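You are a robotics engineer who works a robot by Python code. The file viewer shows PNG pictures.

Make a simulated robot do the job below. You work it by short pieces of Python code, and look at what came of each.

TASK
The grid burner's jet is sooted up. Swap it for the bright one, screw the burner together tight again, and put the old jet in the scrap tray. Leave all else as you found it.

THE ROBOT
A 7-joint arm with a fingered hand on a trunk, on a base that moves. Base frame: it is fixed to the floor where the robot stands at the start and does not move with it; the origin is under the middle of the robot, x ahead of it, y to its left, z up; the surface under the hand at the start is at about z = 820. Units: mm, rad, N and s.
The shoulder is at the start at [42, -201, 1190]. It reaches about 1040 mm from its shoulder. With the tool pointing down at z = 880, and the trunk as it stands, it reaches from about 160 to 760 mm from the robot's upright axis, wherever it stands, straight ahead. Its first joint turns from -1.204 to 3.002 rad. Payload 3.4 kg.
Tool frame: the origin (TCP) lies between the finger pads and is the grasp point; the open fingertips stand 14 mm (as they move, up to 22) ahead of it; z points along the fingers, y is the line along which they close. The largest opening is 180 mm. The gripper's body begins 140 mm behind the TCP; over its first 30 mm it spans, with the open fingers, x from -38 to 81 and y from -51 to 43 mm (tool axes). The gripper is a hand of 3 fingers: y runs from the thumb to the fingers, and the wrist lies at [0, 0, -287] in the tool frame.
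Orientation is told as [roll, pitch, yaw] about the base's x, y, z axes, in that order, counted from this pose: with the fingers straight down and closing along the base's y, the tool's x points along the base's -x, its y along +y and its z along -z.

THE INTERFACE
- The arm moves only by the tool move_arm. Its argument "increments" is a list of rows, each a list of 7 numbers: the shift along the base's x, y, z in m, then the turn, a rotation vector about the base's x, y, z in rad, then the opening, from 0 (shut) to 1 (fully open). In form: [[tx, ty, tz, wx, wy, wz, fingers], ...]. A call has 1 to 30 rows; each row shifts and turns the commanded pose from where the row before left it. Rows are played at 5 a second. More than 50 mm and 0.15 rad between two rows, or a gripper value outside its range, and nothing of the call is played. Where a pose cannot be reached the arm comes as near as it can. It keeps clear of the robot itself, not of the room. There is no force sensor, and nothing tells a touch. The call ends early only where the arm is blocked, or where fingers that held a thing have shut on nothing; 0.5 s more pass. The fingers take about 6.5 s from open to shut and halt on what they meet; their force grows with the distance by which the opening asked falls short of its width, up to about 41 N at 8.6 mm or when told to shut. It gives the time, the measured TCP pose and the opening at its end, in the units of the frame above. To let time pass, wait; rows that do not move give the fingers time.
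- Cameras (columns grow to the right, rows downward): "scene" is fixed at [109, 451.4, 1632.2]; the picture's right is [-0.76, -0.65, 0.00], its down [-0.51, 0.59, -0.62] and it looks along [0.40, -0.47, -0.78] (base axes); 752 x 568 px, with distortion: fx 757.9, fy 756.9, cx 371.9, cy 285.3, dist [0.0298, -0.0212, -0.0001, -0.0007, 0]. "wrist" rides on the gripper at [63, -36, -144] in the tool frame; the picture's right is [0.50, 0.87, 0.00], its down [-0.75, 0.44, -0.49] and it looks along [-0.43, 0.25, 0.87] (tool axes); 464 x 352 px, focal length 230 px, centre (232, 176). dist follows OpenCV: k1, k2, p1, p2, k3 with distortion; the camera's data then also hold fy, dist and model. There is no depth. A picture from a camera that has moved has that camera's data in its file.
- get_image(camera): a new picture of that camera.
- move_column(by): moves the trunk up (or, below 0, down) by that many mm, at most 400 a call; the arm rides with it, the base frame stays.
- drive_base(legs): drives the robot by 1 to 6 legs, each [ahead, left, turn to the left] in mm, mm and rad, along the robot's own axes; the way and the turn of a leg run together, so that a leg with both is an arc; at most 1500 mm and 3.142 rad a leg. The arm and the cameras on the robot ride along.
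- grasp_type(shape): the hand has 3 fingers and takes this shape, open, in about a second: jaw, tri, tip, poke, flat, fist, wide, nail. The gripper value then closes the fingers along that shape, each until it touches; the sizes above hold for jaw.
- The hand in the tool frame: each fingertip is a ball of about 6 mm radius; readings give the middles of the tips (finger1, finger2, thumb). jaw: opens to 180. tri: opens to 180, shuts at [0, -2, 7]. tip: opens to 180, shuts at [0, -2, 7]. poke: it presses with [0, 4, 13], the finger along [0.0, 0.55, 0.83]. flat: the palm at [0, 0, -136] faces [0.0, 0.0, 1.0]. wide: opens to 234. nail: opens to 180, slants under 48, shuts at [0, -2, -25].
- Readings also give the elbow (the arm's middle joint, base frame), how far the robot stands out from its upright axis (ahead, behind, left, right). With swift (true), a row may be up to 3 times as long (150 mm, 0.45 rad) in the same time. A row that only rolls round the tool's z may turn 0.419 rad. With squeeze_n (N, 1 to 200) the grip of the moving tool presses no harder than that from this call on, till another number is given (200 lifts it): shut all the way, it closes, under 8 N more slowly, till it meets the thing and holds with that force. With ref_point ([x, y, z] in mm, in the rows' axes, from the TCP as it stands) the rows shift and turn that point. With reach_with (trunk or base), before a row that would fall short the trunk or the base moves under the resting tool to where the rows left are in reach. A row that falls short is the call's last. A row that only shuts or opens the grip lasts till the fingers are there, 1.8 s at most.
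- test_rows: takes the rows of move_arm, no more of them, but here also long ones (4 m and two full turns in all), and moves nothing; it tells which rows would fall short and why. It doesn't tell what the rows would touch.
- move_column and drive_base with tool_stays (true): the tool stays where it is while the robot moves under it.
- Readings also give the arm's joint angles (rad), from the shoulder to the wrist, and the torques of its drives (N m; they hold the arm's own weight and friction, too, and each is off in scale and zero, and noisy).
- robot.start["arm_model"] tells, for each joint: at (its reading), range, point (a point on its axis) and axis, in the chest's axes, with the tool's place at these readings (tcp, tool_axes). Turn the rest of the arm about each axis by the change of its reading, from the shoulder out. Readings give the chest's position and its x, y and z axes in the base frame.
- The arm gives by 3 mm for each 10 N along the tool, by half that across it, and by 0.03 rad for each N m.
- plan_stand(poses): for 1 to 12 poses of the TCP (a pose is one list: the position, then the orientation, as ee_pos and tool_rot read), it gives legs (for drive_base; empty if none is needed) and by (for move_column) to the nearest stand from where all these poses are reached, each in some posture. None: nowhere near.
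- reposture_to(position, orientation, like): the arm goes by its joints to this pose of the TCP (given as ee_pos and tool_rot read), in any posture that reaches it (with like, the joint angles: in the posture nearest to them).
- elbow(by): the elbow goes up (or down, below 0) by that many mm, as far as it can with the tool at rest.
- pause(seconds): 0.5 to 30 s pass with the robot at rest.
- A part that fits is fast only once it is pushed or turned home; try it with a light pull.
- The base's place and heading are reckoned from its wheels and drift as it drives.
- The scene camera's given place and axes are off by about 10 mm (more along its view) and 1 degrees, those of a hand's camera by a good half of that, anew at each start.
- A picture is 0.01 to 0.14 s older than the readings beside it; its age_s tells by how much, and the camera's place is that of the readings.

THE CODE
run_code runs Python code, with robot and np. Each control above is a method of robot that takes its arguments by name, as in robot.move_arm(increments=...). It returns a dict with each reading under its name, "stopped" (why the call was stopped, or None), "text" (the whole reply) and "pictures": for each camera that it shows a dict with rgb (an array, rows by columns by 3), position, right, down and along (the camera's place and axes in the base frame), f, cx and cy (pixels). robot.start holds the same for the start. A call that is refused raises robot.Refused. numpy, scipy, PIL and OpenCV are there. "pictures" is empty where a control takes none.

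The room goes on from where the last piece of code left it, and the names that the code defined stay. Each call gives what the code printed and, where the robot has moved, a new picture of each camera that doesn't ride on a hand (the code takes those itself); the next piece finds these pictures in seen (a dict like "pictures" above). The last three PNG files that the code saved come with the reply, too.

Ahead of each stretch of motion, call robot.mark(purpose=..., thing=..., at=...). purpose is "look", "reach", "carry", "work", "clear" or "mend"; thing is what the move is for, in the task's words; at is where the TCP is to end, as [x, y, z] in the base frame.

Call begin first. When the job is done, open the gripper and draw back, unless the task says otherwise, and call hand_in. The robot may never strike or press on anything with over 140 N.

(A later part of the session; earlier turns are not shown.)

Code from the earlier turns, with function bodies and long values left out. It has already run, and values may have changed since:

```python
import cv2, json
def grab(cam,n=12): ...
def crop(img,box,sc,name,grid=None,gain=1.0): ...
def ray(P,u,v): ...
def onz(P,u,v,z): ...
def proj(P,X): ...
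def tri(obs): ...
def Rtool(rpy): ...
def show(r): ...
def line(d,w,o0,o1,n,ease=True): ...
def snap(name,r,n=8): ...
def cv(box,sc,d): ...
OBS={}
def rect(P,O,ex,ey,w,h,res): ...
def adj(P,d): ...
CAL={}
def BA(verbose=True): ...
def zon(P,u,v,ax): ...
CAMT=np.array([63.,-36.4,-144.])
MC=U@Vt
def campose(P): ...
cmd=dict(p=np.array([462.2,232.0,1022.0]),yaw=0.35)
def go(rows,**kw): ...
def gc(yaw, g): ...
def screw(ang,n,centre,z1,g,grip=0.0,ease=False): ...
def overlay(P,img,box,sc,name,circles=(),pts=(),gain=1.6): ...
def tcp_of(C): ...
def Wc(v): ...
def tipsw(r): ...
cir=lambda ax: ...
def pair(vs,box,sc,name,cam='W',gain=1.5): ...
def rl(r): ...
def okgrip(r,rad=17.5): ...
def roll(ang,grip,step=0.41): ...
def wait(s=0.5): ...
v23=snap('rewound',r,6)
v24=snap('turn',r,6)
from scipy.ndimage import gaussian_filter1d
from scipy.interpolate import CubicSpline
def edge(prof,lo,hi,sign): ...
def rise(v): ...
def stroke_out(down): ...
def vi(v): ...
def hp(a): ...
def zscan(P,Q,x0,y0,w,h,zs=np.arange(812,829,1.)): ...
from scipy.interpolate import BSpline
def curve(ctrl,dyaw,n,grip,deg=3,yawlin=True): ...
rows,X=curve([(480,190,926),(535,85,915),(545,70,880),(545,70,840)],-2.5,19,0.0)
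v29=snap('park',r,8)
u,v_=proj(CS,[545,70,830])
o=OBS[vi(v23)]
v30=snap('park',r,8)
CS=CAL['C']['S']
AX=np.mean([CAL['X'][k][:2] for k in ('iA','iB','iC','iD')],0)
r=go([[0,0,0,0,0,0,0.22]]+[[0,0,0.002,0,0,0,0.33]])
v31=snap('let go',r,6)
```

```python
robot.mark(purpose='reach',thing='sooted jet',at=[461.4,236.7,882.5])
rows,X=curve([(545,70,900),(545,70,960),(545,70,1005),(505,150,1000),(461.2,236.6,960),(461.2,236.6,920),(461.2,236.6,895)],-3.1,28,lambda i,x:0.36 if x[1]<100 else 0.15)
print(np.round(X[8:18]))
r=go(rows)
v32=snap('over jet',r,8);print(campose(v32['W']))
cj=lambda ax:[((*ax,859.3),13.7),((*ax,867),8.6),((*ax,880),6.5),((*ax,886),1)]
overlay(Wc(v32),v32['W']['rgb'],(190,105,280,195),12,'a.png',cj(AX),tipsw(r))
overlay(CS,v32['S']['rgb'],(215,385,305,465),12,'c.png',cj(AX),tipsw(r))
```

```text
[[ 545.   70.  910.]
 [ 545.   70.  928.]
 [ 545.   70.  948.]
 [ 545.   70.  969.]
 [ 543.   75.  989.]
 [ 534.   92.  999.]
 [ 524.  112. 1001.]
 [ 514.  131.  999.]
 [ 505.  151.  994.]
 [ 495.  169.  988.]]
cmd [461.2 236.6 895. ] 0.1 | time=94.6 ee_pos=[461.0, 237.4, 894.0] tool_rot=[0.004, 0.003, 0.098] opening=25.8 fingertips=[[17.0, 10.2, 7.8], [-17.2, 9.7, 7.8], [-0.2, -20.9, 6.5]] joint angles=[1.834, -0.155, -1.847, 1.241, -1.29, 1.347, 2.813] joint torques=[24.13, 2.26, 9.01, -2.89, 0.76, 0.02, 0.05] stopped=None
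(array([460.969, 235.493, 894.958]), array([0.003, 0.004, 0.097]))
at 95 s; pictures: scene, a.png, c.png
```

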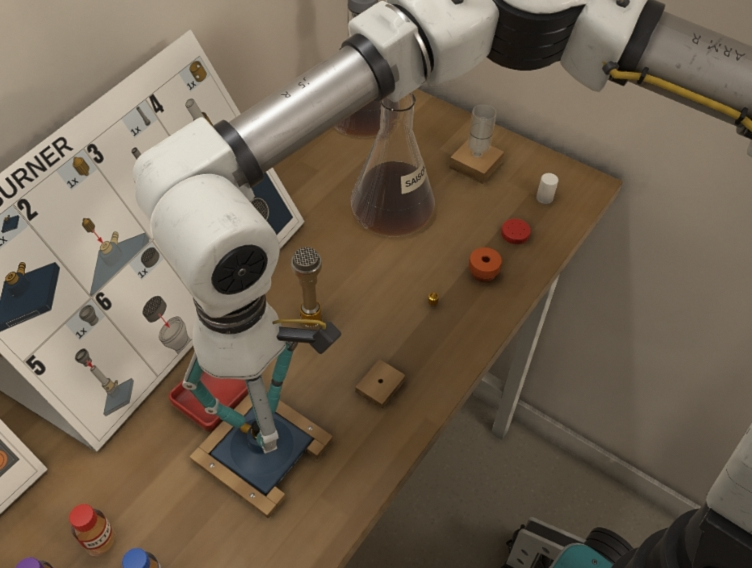

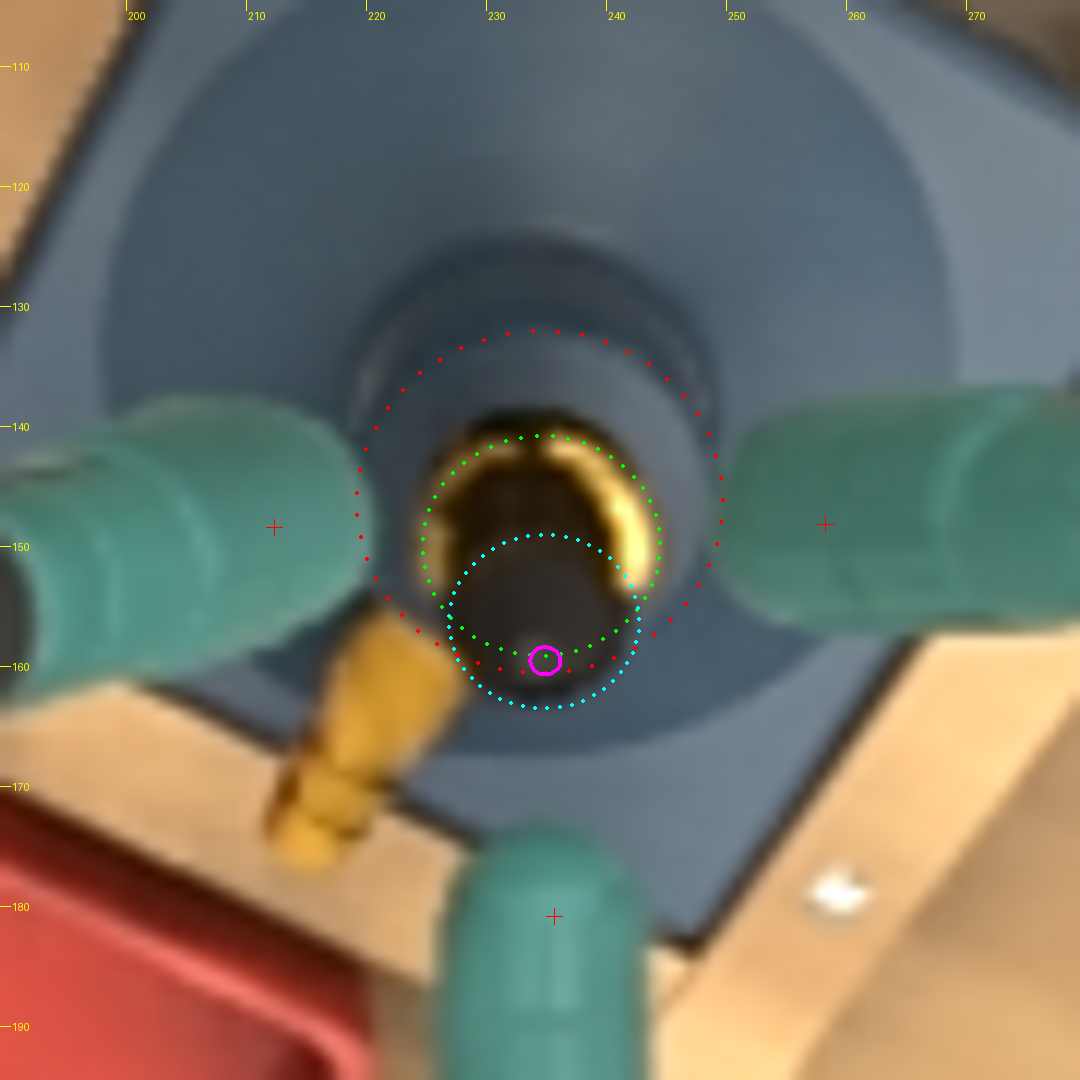

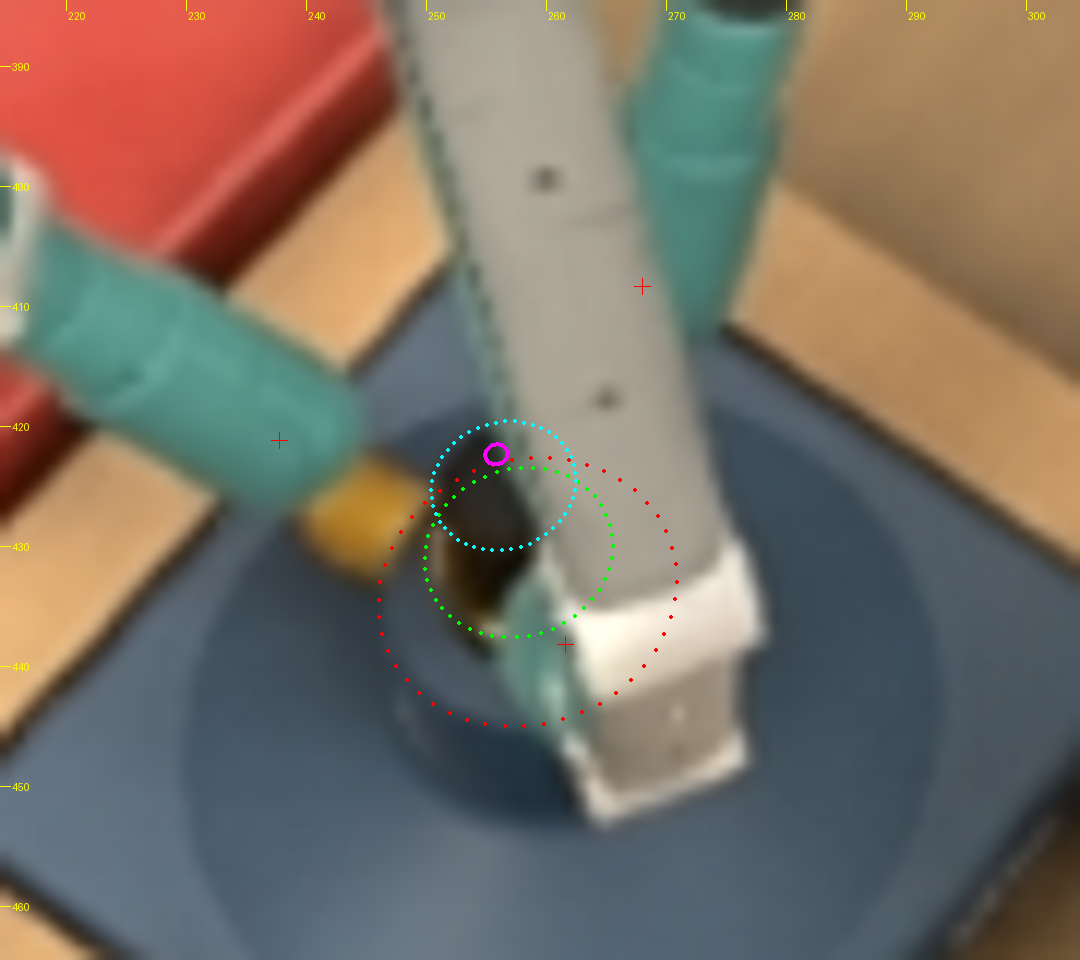

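```python
r=go(line([0,0,-12.6],[0,0,0],0.15,0.11,5)+[[0,0,0,0,0,0,0.0]],squeeze_n=10);print(rl(r))
v33=snap('jet gripped',r,8);print(campose(v33['W']))
def shift(va,vb,box,cam='W'):
    a=va[cam]['rgb'];b=vb[cam]['rgb'];x0,y0,x1,y1=box;m=7
    f=lambda I:((I[...,1]+I[...,2])/2-I[...,0]).astype(np.float32)/(I.mean(2).astype(np.float32)+15)
    up=lambda I:cv2.resize(I,None,fx=8,fy=8,interpolation=cv2.INTER_CUBIC)
    res=cv2.matchTemplate(up(f(b)[y0-m:y1+m,x0-m:x1+m]),up(f(a)[y0:y1,x0:x1]),cv2.TM_CCOEFF_NORMED)
    _,mx,_,loc=cv2.minMaxLoc(res);return np.array(loc)/8-m,round(mx,2)
def f2u(v,rows=(205,235)):
    I=v['W']['rgb'][rows[0]:rows[1]];g=(((I[...,1]+I[...,2])/2-I[...,0])/(I.mean(2)+15)).mean(0)
    return (edge(g,215,234,1)+edge(g,236,256,-1))/2
def flex(va,vb): print('f1',shift(va,vb,(262,135,305,168)),'thumb',shift(va,vb,(180,145,215,175)),'f2',round(f2u(vb,(225,260))-f2u(va,(225,260)),2))
robot.mark(purpose='work',thing='sooted jet',at=[461.4,236.7,883])
r=go(line([0,0,0.1],[0,0,0.6],None,0.0,6,ease=False));print(rl(r))
v34=snap('jet turn',r,8);flex(v33,v34)
pair([v33,v34],(180,115,300,270),6,'a.png')
```

```text
cmd [461.2 236.6 882.4] 0.1 | time=96.8 ee_pos=[461.5, 236.6, 882.0] tool_rot=[0.004, 0.003, 0.098] opening=11.6 fingertips=[[9.1, 6.0, 7.0], [-8.5, 4.9, 7.2], [-0.5, -10.6, 6.0]] joint angles=[1.817, -0.159, -1.859, 1.237, -1.3, 1.333, 2.813] joint torques=[23.87, 1.59, 8.8, -3.12, 0.8, 0.1, 0.07] stopped=None
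('radial', array([10.881,  9.811, 10.6  ]), 'lateral', array([ 0.646,  0.007, -0.5  ]), 'z', array([7. , 7.2, 6. ]))
(array([460.426, 236.985, 882.343]), array([0.002, 0.003, 0.098]))
cmd [461.2 236.6 882.5] 0.7 | time=98.6 ee_pos=[461.9, 237.0, 881.8] tool_rot=[0.003, 0.002, 0.696] opening=12.3 fingertips=[[8.0, 7.9, 6.0], [-10.0, 3.3, 6.9], [0.0, -9.5, 5.7]] joint angles=[1.791, -0.154, -1.824, 1.236, -1.339, 1.36, 2.22] joint torques=[24.13, 1.26, 8.19, -1.67, 1.14, 0.75, -0.08] stopped=None
('radial', array([10.878, 10.31 ,  9.5  ]), 'lateral', array([2.841, 2.142, 0.   ]), 'z', array([6. , 6.9, 5.7]))
f1 (array([1.75, 2.75]), 0.95) thumb (array([-0.125,  1.25 ]), 0.82) f2 -2.26
at 99 s; pictures: scene, a.png
```

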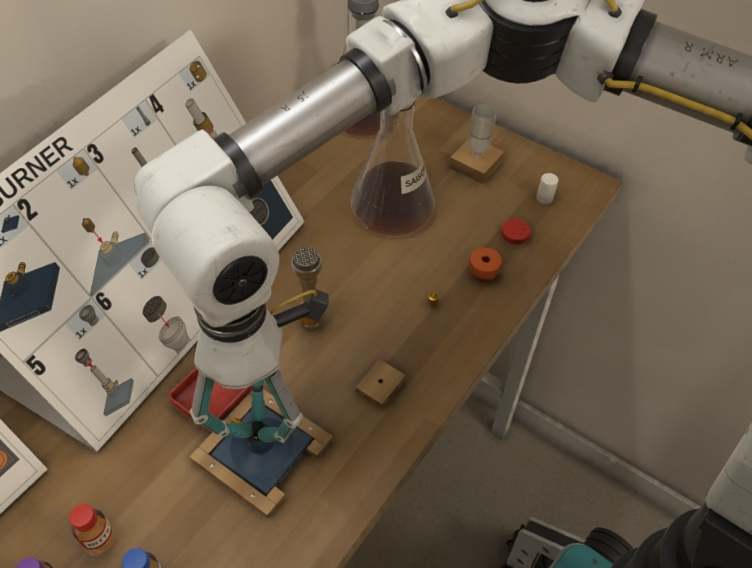

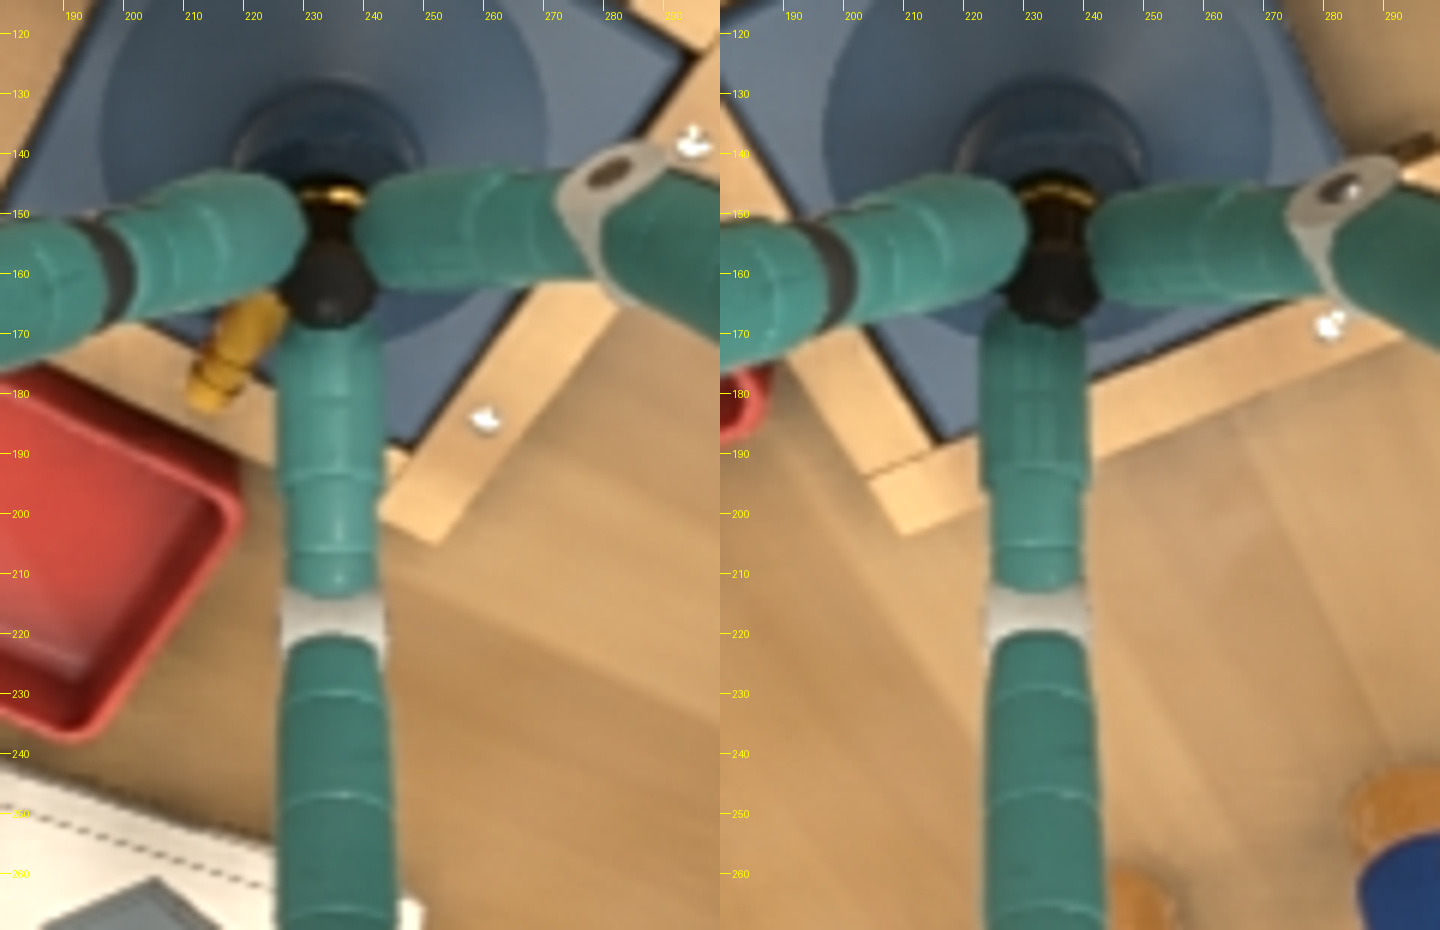

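```python
r=go(line([0,0,0],[0,0,0.35],None,0.0,4,ease=False));print(rl(r))
v35=snap('jet turn',r,8);flex(v33,v35)
pair([v33,v34,v35],(205,130,265,200),8,'a.png',gain=3)
```

```text
cmd [461.2 236.6 882.5] 1.05 | time=100.1 ee_pos=[462.0, 237.3, 882.2] tool_rot=[0.0, -0.002, 1.052] opening=9.1 fingertips=[[8.0, -8.1, 3.8], [6.5, 11.2, 2.3], [0.0, -10.0, 6.1]] joint angles=[1.778, -0.152, -1.806, 1.234, -1.361, 1.374, 1.871] joint torques=[23.68, 0.68, 8.55, -1.14, 1.56, 0.87, 0.0] stopped=None
('radial', array([ 2.878, -0.029, 10.   ]), 'lateral', array([-11.015, -12.949,   0.   ]), 'z', array([3.8, 2.3, 6.1]))
f1 (array([7.   , 1.125]), 0.65) thumb (array([-7.  ,  6.75]), 0.63) f2 9.55
at 100 s; pictures: scene, a.png
```

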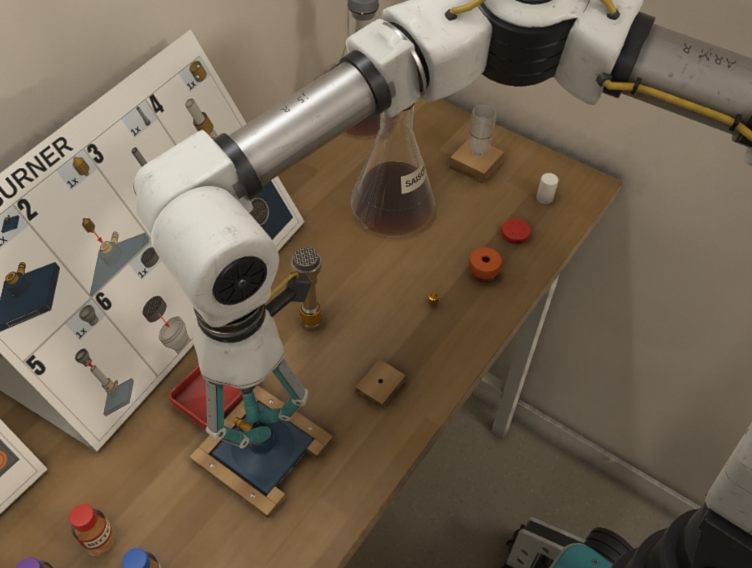

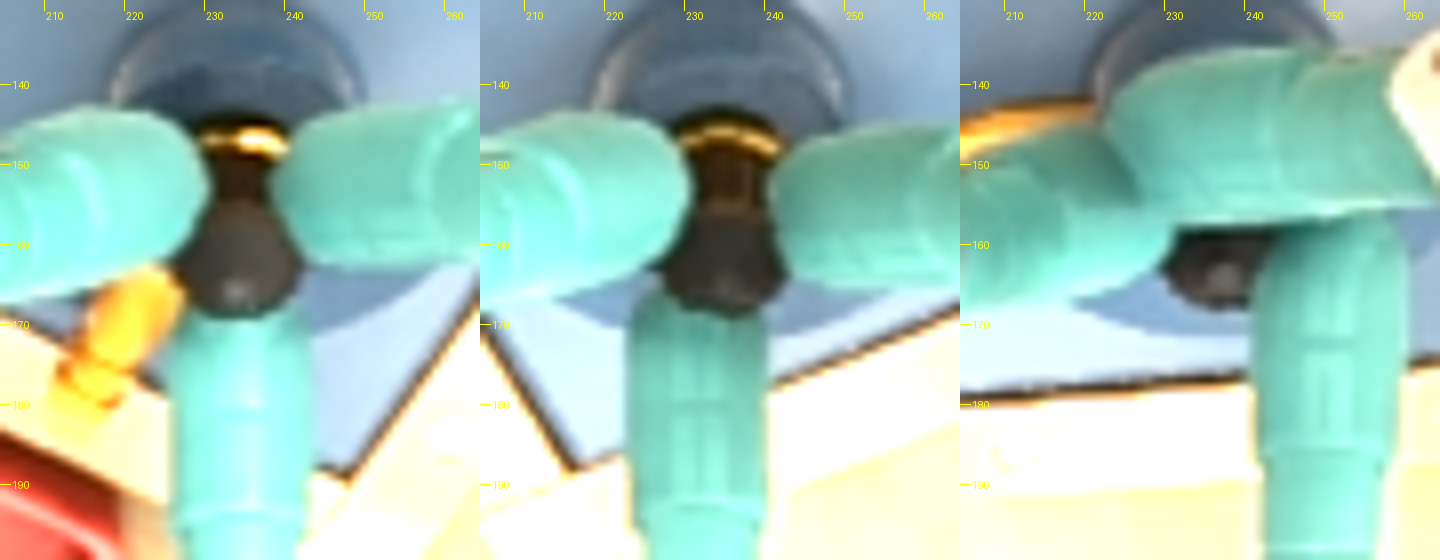

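```python
OJ=0.125
robot.mark(purpose='mend',thing='sooted jet',at=[461.4,236.7,882.5])
r=go([[0,0,0,0,0,0,OJ]]);print(rl(r))
v36=snap('jet open',r,6)
r=go([[0,0,0,0,0,0,0.0]],squeeze_n=4.5);print(rl(r))
v37=snap('jet grip',r,6)
robot.mark(purpose='work',thing='sooted jet',at=[461.4,236.7,883])
if okgrip(r,10.5):
    r=go(line([0,0,0.2],[0,0,0.9],None,0.0,7,ease=False));print(rl(r))
v38=snap('jet turn',r,8);flex(v37,v38)
pair([v36,v37,v38],(205,130,265,200),8,'a.png',gain=3)
```

```text
cmd [461.2 236.6 882.5] 1.05 | time=101.2 ee_pos=[461.0, 236.3, 883.0] tool_rot=[0.002, 0.002, 1.049] opening=23.8 fingertips=[[14.9, 9.0, 7.3], [-17.0, 8.8, 7.3], [-0.9, -17.3, 7.1]] joint angles=[1.778, -0.152, -1.806, 1.236, -1.36, 1.375, 1.873] joint torques=[23.54, -0.04, 8.68, -2.97, 0.88, 0.07, 0.04] stopped=None
('radial', array([17.403, 19.122, 17.3  ]), 'lateral', array([ 0.344,  0.879, -0.9  ]), 'z', array([7.3, 7.3, 7.1]))
cmd [461.2 236.6 882.5] 1.05 | time=102.6 ee_pos=[461.3, 236.3, 883.4] tool_rot=[0.002, 0.002, 1.049] opening=6.5 fingertips=[[7.4, 4.9, 7.7], [-10.7, 7.1, 8.6], [0.0, -9.8, 8.2]] joint angles=[1.778, -0.152, -1.806, 1.236, -1.36, 1.375, 1.873] joint torques=[23.53, 1.07, 8.52, -2.56, 0.96, 0.14, 0.06] stopped=None
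('radial', array([ 8.858, 12.816,  9.8  ]), 'lateral', array([ 0.543, -0.799,  0.   ]), 'z', array([7.7, 8.6, 8.2]))
cmd [461.2 236.6 882.7] 1.95 | time=104.6 ee_pos=[462.1, 236.1, 882.2] tool_rot=[0.005, -0.003, 1.942] opening=8.9 fingertips=[[7.4, 4.9, 7.7], [-11.4, 6.4, 8.0], [-0.3, -10.2, 6.8]] joint angles=[1.747, -0.148, -1.765, 1.227, -1.4, 1.41, 0.983] joint torques=[23.82, 0.24, 8.75, -2.4, 1.06, -0.05, 0.01] stopped=None
('radial', array([ 8.858, 13.072, 10.2  ]), 'lateral', array([ 0.543,  0.158, -0.3  ]), 'z', array([7.7, 8. , 6.8]))
f1 (array([ 0.375, -0.625]), 0.86) thumb (array([-1.375,  1.   ]), 0.63) f2 -0.38
at 105 s; pictures: scene, a.png
```

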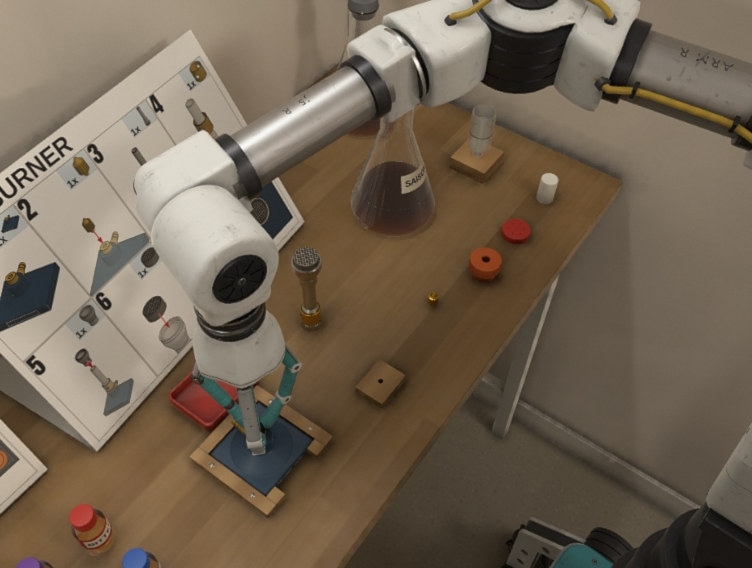

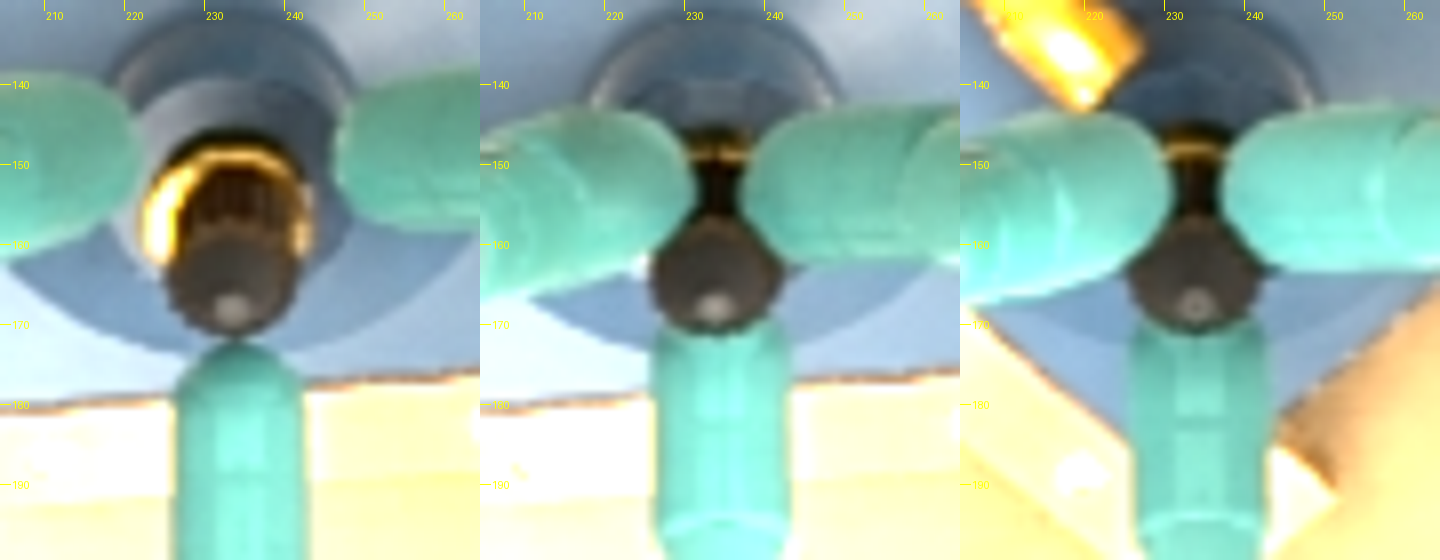

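```python
r=go(line([-0.9,0.6,0.4],[0,0,0.28],None,0.0,2,ease=False)+roll(3.47,0.0,0.3));print(rl(r))
v39=snap('jet turn',r,8);flex(v37,v39)
if okgrip(r,10.5):
    r=go(line([0,0,2.5],[0,0,0],None,0.0,2,ease=False)+[[0,0,0,0,0,0,0]]);print(rl(r))
v40=snap('jet pull',r,8)
pair([v38,v39,v40],(205,125,265,200),8,'a.png',gain=3)
pair([v38,v39,v40],(230,400,290,460),8,'c.png','S',gain=2)
```

```text
cmd [460.3 237.2 883.1] 5.7 | time=108.1 ee_pos=[459.4, 237.2, 883.0] tool_rot=[-0.002, 0.006, -0.586] opening=8.5 fingertips=[[8.7, 5.1, 6.7], [-10.9, 6.0, 8.0], [-0.6, -10.7, 7.1]] joint angles=[1.672, -0.14, -1.662, 1.227, -1.51, 1.491, -2.761] joint torques=[24.15, -0.72, 9.05, -2.53, 0.57, -0.07, -0.02] stopped=None
('radial', array([10.084, 12.439, 10.7  ]), 'lateral', array([ 0.067,  0.254, -0.6  ]), 'z', array([6.7, 8. , 7.1]))
f1 (array([ 0.125, -1.   ]), 0.98) thumb (array([-1.25, -0.5 ]), 0.9) f2 -0.86
cmd [460.3 237.2 885.6] 5.7 | time=108.9 ee_pos=[459.8, 237.2, 883.5] tool_rot=[-0.003, 0.003, -0.589] opening=8.5 fingertips=[[8.1, 4.8, 7.3], [-10.4, 5.9, 7.7], [-0.6, -10.7, 7.1]] joint angles=[1.674, -0.14, -1.662, 1.227, -1.51, 1.492, -2.761] joint torques=[25.95, -0.59, 10.52, -2.06, 1.11, 0.1, -0.01] stopped=None
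('radial', array([ 9.415, 11.956, 10.7  ]), 'lateral', array([ 0.107,  0.091, -0.6  ]), 'z', array([7.3, 7.7, 7.1]))
at 109 s; pictures: scene, a.png, c.png
```

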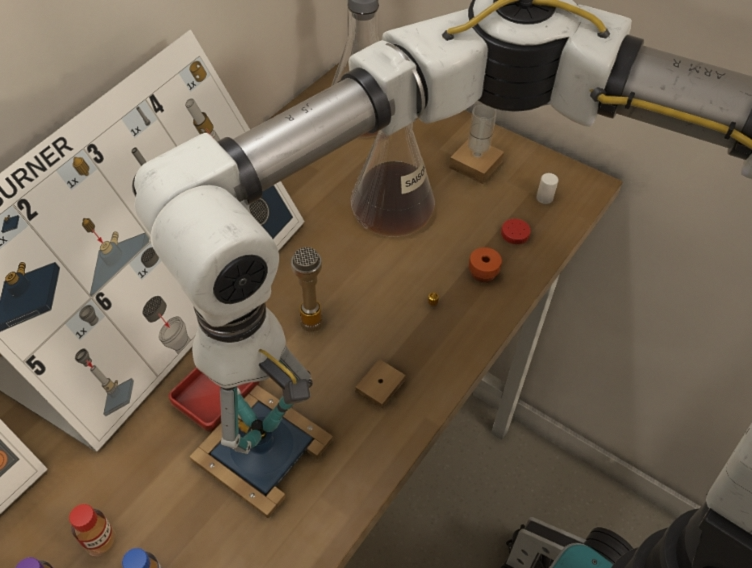

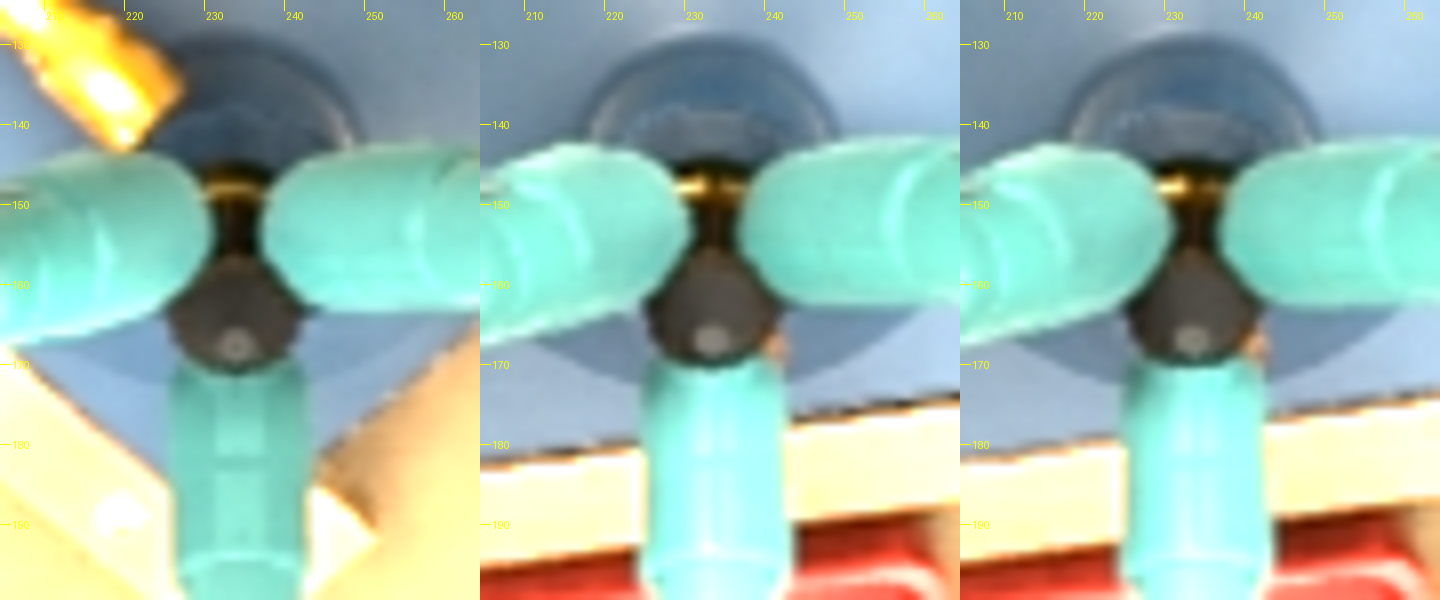

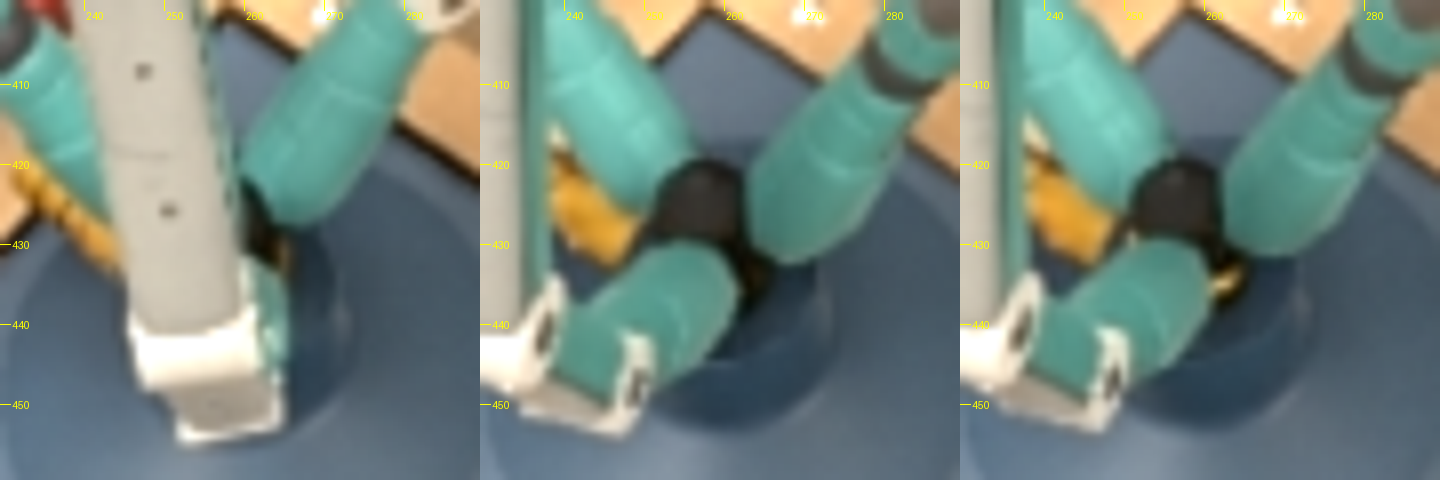

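```python
def jet_out(down):
    r=go([[0,0,-down/1000,0,0,0,0.0],[0,0,0,0,0,0,OJ]]+roll(-5.6,OJ)+[[0,0,0,0,0,0,OJ]])
    va=snap('rewound',r,8);print(campose(va['W']))
    r=go([[0,0,0,0,0,0,0.0]],squeeze_n=4.5);print(rl(r))
    vb=snap('grip',r,4)
    if okgrip(r,10.5):
        r=go(line([0,0,0.5],[0,0,0.14],None,0.0,1,ease=False)+roll(2.66,0.0,0.3)+line([0,0,0.5],[0,0,0.14],None,0.0,1,ease=False)+roll(2.52,0.0,0.3)+line([0,0,2.4],[0,0,0.14],None,0.0,2,ease=False)+[[0,0,0,0,0,0,0]]);print(rl(r))
    vc=snap('turn',r,8);print(campose(vc['W']))
    pair([va,vb,vc],(205,125,265,200),8,'a.png',gain=3)
    pair([va,vb,vc],(230,400,290,460),8,'c.png','S',gain=2)
    return r,va,vb,vc
r,v41,v42,v43=jet_out(2.2)
```

```text
cmd [460.3 237.2 883.4] 0.1 | time=113.6 ee_pos=[459.3, 237.1, 882.9] tool_rot=[0.001, -0.002, 0.092] opening=22.0 fingertips=[[15.3, 8.6, 7.1], [-14.0, 8.3, 7.3], [0.1, -18.3, 8.5]] joint angles=[1.826, -0.162, -1.862, 1.244, -1.297, 1.328, 2.826] joint torques=[24.55, 2.46, 8.51, -2.83, 0.86, 0.03, 0.11] stopped=None
(array([461.122, 236.829, 883.338]), array([ 0.002, -0.001,  0.092]))
cmd [460.3 237.2 883.4] 0.1 | time=115.1 ee_pos=[460.1, 236.9, 884.6] tool_rot=[0.002, -0.002, 0.095] opening=7.8 fingertips=[[7.6, 5.1, 6.8], [-11.3, 7.0, 8.3], [0.3, -11.2, 8.1]] joint angles=[1.826, -0.161, -1.862, 1.244, -1.297, 1.328, 2.824] joint torques=[23.79, 1.15, 8.79, -3.02, 0.89, -0.32, 0.05] stopped=None
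('radial', array([ 9.132, 13.286, 11.2  ]), 'lateral', array([ 0.617, -0.412,  0.3  ]), 'z', array([6.8, 8.3, 8.1]))
cmd [460.3 237.2 886.8] 5.7 | time=120.0 ee_pos=[459.5, 238.0, 885.2] tool_rot=[-0.001, -0.002, -0.588] opening=8.9 fingertips=[[7.6, 5.1, 6.8], [-10.8, 6.5, 7.2], [0.1, -10.0, 6.5]] joint angles=[1.679, -0.14, -1.662, 1.236, -1.511, 1.492, -2.752] joint torques=[26.73, 0.14, 10.16, -1.61, 0.91, 0.43, 0.02] stopped=None
('radial', array([ 9.132, 12.603, 10.   ]), 'lateral', array([ 0.617, -0.229,  0.1  ]), 'z', array([6.8, 7.2, 6.5]))
(array([460.561, 236.979, 885.975]), array([-0.002, -0.001, -0.588]))
at 120 s; pictures: scene, a.png, c.png
```

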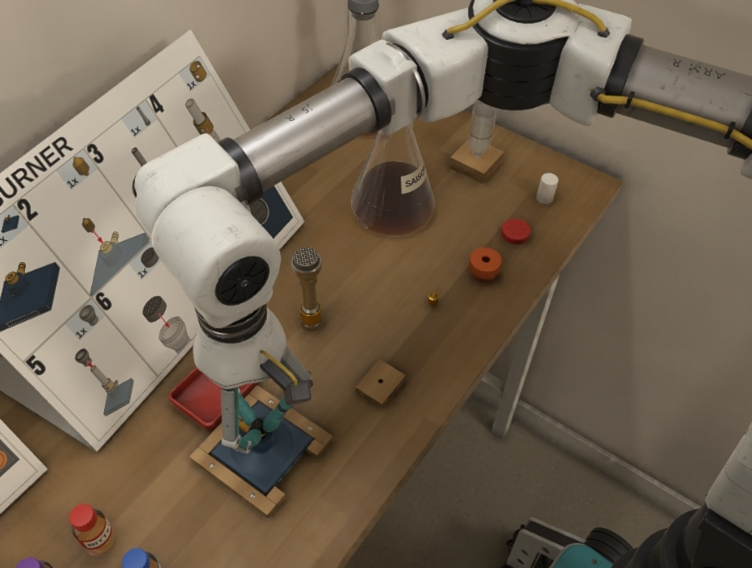

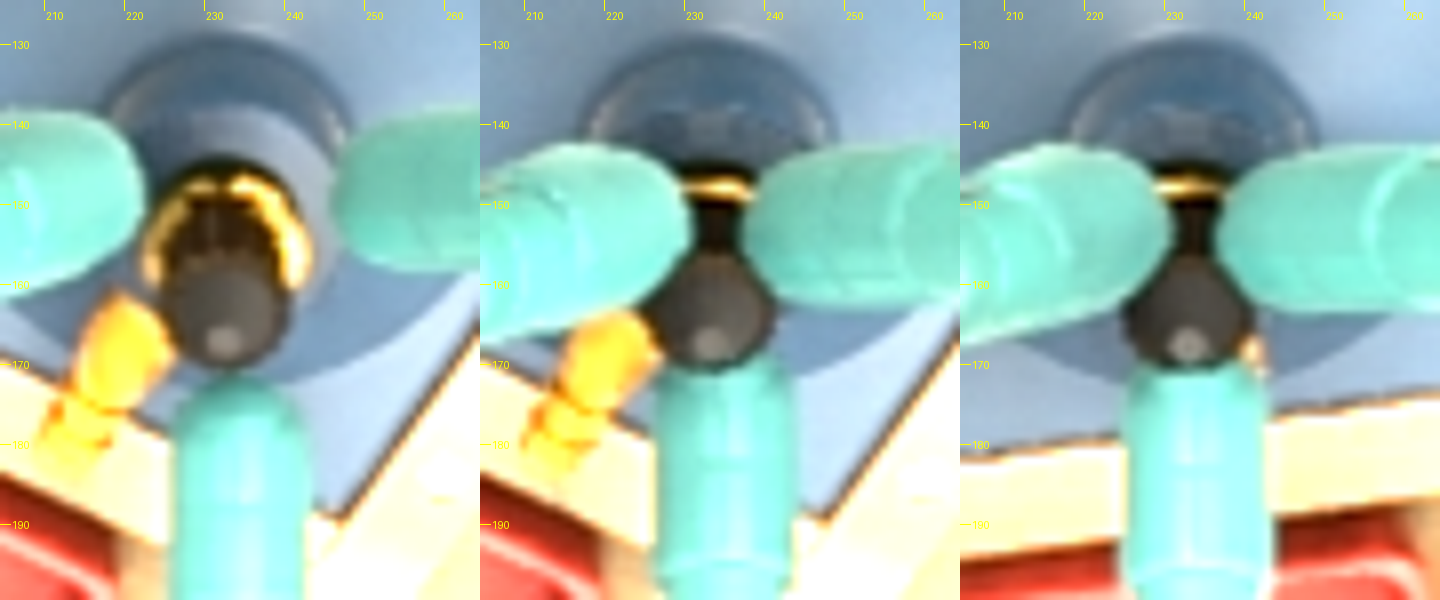

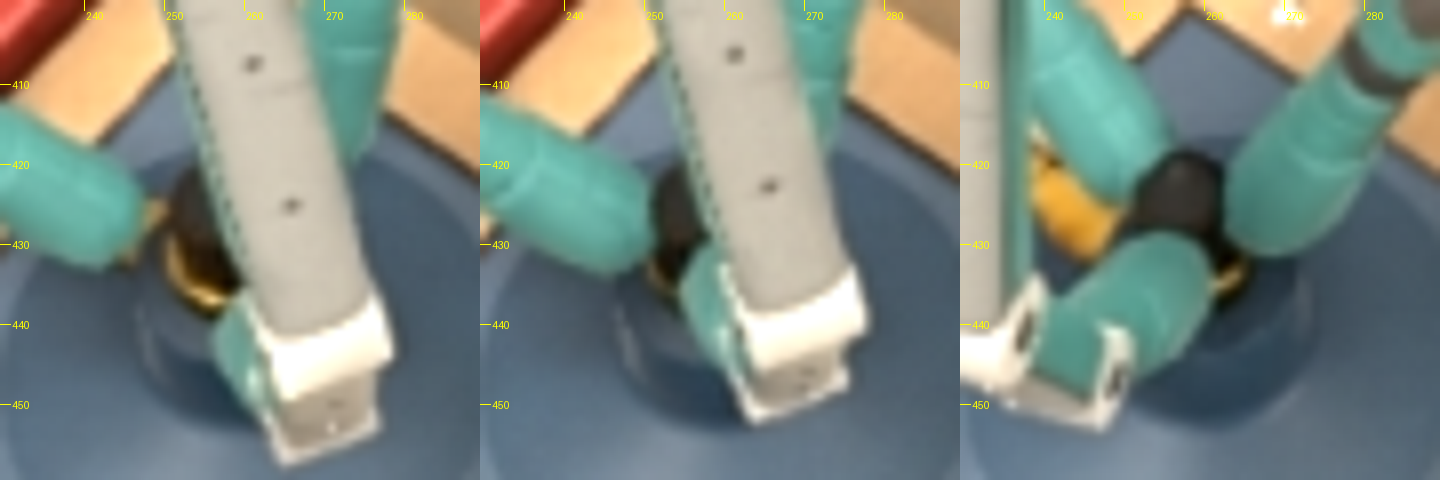

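```python
def jet_out(down,dxy=(0,0)):
    r=go([[0,0,-down/1000,0,0,0,0.0],[0,0,0,0,0,0,OJ],[dxy[0]/1000,dxy[1]/1000,0,0,0,-0.14,OJ]]+roll(-5.46,OJ)+[[0,0,0,0,0,0,OJ]])
    va=snap('rewound',r,8);print(campose(va['W']))
    r=go([[0,0,0,0,0,0,0.0]],squeeze_n=4.5);print(rl(r))
    vb=snap('grip',r,4)
    if okgrip(r,10.5):
        r=go(line([0,0,0.5],[0,0,0.14],None,0.0,1,ease=False)+roll(2.66,0.0,0.3)+line([0,0,0.5],[0,0,0.14],None,0.0,1,ease=False)+roll(2.52,0.0,0.3)+line([0,0,2.4],[0,0,0.14],None,0.0,2,ease=False)+[[0,0,0,0,0,0,0]]);print(rl(r))
    vc=snap('turn',r,8);print(campose(vc['W']))
    pair([va,vb,vc],(205,125,265,200),8,'a.png',gain=3)
    pair([va,vb,vc],(230,400,290,460),8,'c.png','S',gain=2)
    return r,va,vb,vc
r,v44,v45,v46=jet_out(2.6,(0.7,-0.2))
```

```text
cmd [461.  237.  884.2] 0.1 | time=124.9 ee_pos=[460.8, 236.3, 884.2] tool_rot=[-0.001, -0.002, 0.089] opening=21.1 fingertips=[[14.9, 8.6, 6.9], [-15.8, 9.9, 7.7], [-0.9, -17.4, 7.9]] joint angles=[1.826, -0.161, -1.855, 1.243, -1.299, 1.337, 2.827] joint torques=[23.9, 2.52, 8.09, -3.21, 0.86, 0.12, 0.05] stopped=None
(array([460.421, 236.074, 884.135]), array([-0.001, -0.001,  0.089]))
cmd [461.  237.  884.2] 0.1 | time=126.3 ee_pos=[461.1, 235.8, 884.0] tool_rot=[0.0, -0.001, 0.09] opening=7.9 fingertips=[[8.2, 4.7, 6.9], [-10.1, 5.2, 8.1], [0.3, -11.0, 7.7]] joint angles=[1.826, -0.159, -1.855, 1.243, -1.3, 1.337, 2.824] joint torques=[24.05, 1.13, 8.87, -3.2, 1.14, -0.14, 0.07] stopped=None
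('radial', array([ 9.451, 11.347, 11.   ]), 'lateral', array([-0.03 ,  0.547,  0.3  ]), 'z', array([6.9, 8.1, 7.7]))
cmd [461.  237.  887.6] 5.7 | time=131.3 ee_pos=[460.1, 236.8, 885.8] tool_rot=[-0.003, 0.004, -0.592] opening=7.3 fingertips=[[8.2, 4.7, 6.9], [-10.1, 5.2, 8.1], [0.3, -11.0, 7.7]] joint angles=[1.684, -0.14, -1.669, 1.23, -1.497, 1.487, -2.756] joint torques=[26.35, 0.07, 10.44, -2.02, 1.27, 0.31, -0.07] stopped=None
('radial', array([ 9.451, 11.347, 11.   ]), 'lateral', array([-0.03 ,  0.547,  0.3  ]), 'z', array([6.9, 8.1, 7.7]))
(array([461.287, 236.421, 886.789]), array([-0.004,  0.006, -0.593]))
at 131 s; pictures: scene, a.png, c.png
```

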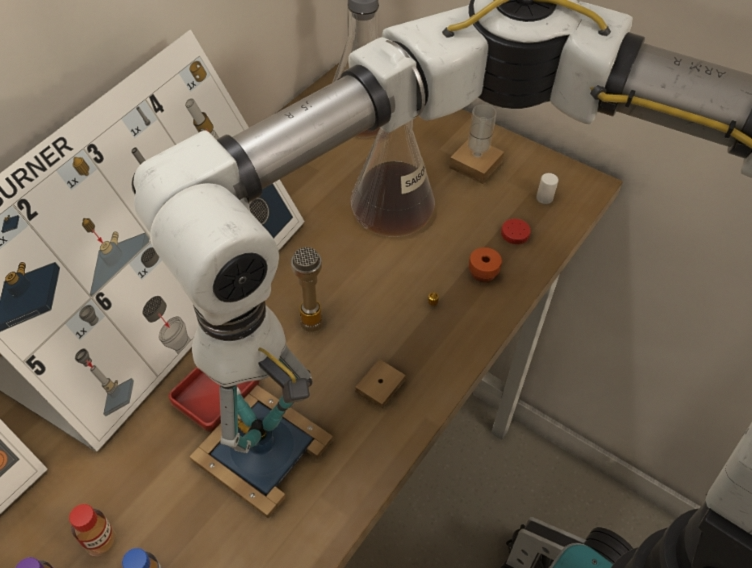

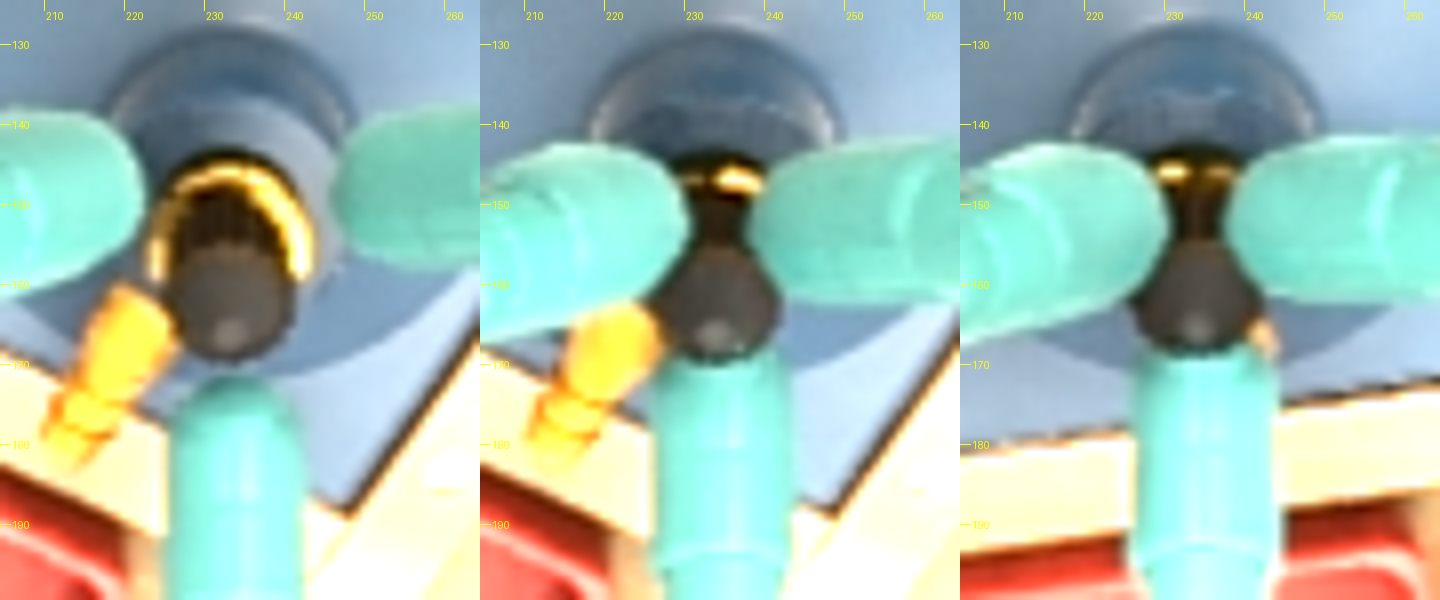

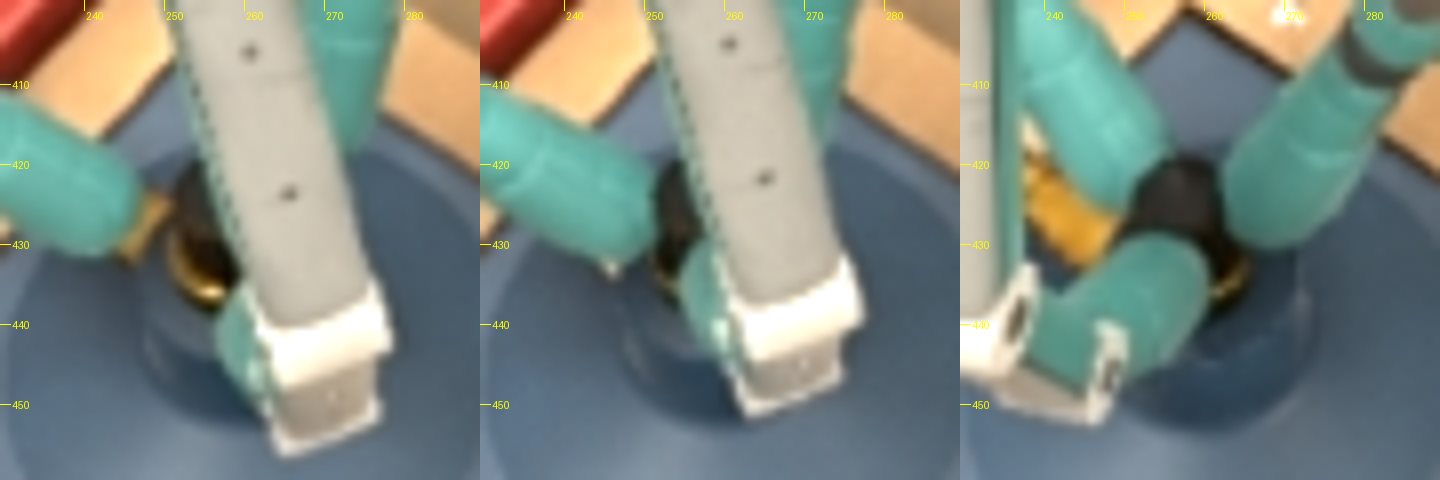

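```python
def peak(prof,lo,hi):
    cs=CubicSpline(np.arange(len(prof)),gaussian_filter1d(prof,0.6));t=np.arange(lo,hi,0.02);return t[np.argmax(cs(t))]
def toolcam():
    P=dict(position=CAMT.copy(),right=MC[:,0],down=MC[:,1],along=MC[:,2],f=229.9,cx=232.,cy=176.)
    return adj(P,CAL['x'][6:12])
TC=toolcam()
def jeth(v,u0,vr,vt,ztcp):
    I=v['W']['rgb'];col=I[:,u0-1:u0+2].mean(1)
    ring=peak(col[:,0],vr-2.5,vr+2.5);tip=peak(col[:,0],vt-2.5,vt+2);far=edge(col[:,2],vt+1.5,vt+6,1);foot=edge(col[:,2],vr-7,vr-1,-1)
    # near edge of the spigot foot / ring in the tool frame, then height of the tip on the axis
    out=[]
    for vv,rad,z in ((ring,7.9,867),(foot,8.6,859.3)):
        Q=onz(TC,u0,vv,ztcp-z);c=Q[:2]+rad*np.array([-0.866,0.5])
        X,_=zon(TC,u0,tip,c);Y,_=zon(TC,u0,far,c+6*np.array([-0.866,0.5]));out+=[ztcp-X[2],ztcp-Y[2]]
    return np.round([ring,foot,tip,far],2),np.round(out,2)
print(jeth(v32,233,141,159,894.6));print(jeth(v36,233,148.5,168,882.5));print(jeth(v41,232,147,167,883.2));print(jeth(v44,233,145.7,165.7,884.2))
print(jeth(v33,234,146.5,165.5,882.2));print(jeth(v40,233,147,166.8,883.8));print(jeth(v43,233,147.5,167.5,885.4));print(jeth(v46,234,145.6,165.4,886.2))
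```

```text
(array([142.08, 138.62, 159.26, 163.26]), array([884.38, 879.51, 883.42, 878.59]))
(array([149.04, 145.48, 168.16, 171.52]), array([885.23, 879.5 , 883.82, 878.14]))
(array([148.08, 143.9 , 167.14, 170.8 ]), array([885.3 , 880.01, 885.02, 879.74]))
(array([146.12, 142.82, 166.4 , 169.96]), array([887.59, 882.02, 885.9 , 880.39]))
(array([147.02, 143.3 , 165.88, 169.54]), array([884.81, 879.39, 883.73, 878.35]))
(array([147.96, 144.18, 166.86, 170.54]), array([885.16, 879.9 , 884.21, 878.99]))
(array([147.9 , 144.36, 167.54, 171.36]), array([886.7 , 881.73, 885.4 , 880.48]))
(array([146.2 , 142.3 , 165.62, 169.32]), array([886.56, 881.27, 885.98, 880.71]))
at 131 s; pictures: none, as the robot has not moved
```

```python
r=go([[0,0,-0.0032,0,0,0,0.0],[0,0,0,0,0,0,OJ]]+roll(-3.7,OJ)+[[0,0,0,0,0,0,OJ]])
v47=snap('rewound',r,8);print(campose(v47['W']))
r=go([[0,0,0,0,0,0,0.0]],squeeze_n=4.5);print(rl(r))
v48=snap('grip',r,4)
if okgrip(r,10.5):
    r=go(line([0,0,2.0],[0,0,3.0],None,0.0,21,ease=False)+line([0,0,1.8],[0,0,0.7],None,0.0,5,ease=False)+[[0,0,0,0,0,0,0]]);print(rl(r))
v49=snap('turn',r,8);print(campose(v49['W']))
pair([v47,v48,v49],(205,125,265,200),8,'a.png',gain=3)
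pair([v47,v48,v49],(230,400,290,460),8,'c.png','S',gain=2)
```

```text
cmd [461.  237.  884.4] 2.0 | time=135.2 ee_pos=[460.0, 237.9, 884.5] tool_rot=[-0.002, -0.006, 1.995] opening=21.6 fingertips=[[15.5, 8.7, 6.5], [-16.4, 8.7, 5.7], [0.1, -16.8, 8.1]] joint angles=[1.751, -0.143, -1.756, 1.239, -1.408, 1.412, 0.937] joint torques=[23.81, 0.39, 8.85, -2.03, 0.9, 0.19, 0.02] stopped=None
(array([460.942, 235.565, 885.182]), array([-0.003, -0.004,  1.993]))
cmd [461.  237.  884.4] 2.0 | time=136.4 ee_pos=[461.9, 237.9, 884.2] tool_rot=[-0.004, -0.005, 1.996] opening=7.6 fingertips=[[9.9, 6.0, 7.5], [-9.3, 6.2, 7.1], [-0.2, -10.3, 7.6]] joint angles=[1.751, -0.143, -1.756, 1.239, -1.408, 1.412, 0.935] joint torques=[23.24, -0.09, 8.56, -1.99, 1.15, 0.35, 0.04] stopped=None
('radial', array([11.573, 11.154, 10.3  ]), 'lateral', array([ 0.246, -0.719, -0.2  ]), 'z', array([7.5, 7.1, 7.6]))
cmd [461.  237.  888.2] 5.7 | time=142.2 ee_pos=[460.8, 236.7, 889.0] tool_rot=[-0.002, 0.004, -0.587] opening=8.3 fingertips=[[9.2, 4.8, 7.2], [-8.6, 4.8, 7.7], [-0.2, -10.3, 7.6]] joint angles=[1.681, -0.138, -1.651, 1.229, -1.508, 1.501, -2.761] joint torques=[23.44, -0.71, 8.95, -1.98, 0.89, 0.12, -0.01] stopped=None
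('radial', array([10.367,  9.848, 10.3  ]), 'lateral', array([-0.443,  0.143, -0.2  ]), 'z', array([7.2, 7.7, 7.6]))
(array([461.032, 236.309, 889.492]), array([-0.002,  0.005, -0.588]))
at 142 s; pictures: scene, a.png, c.png
```

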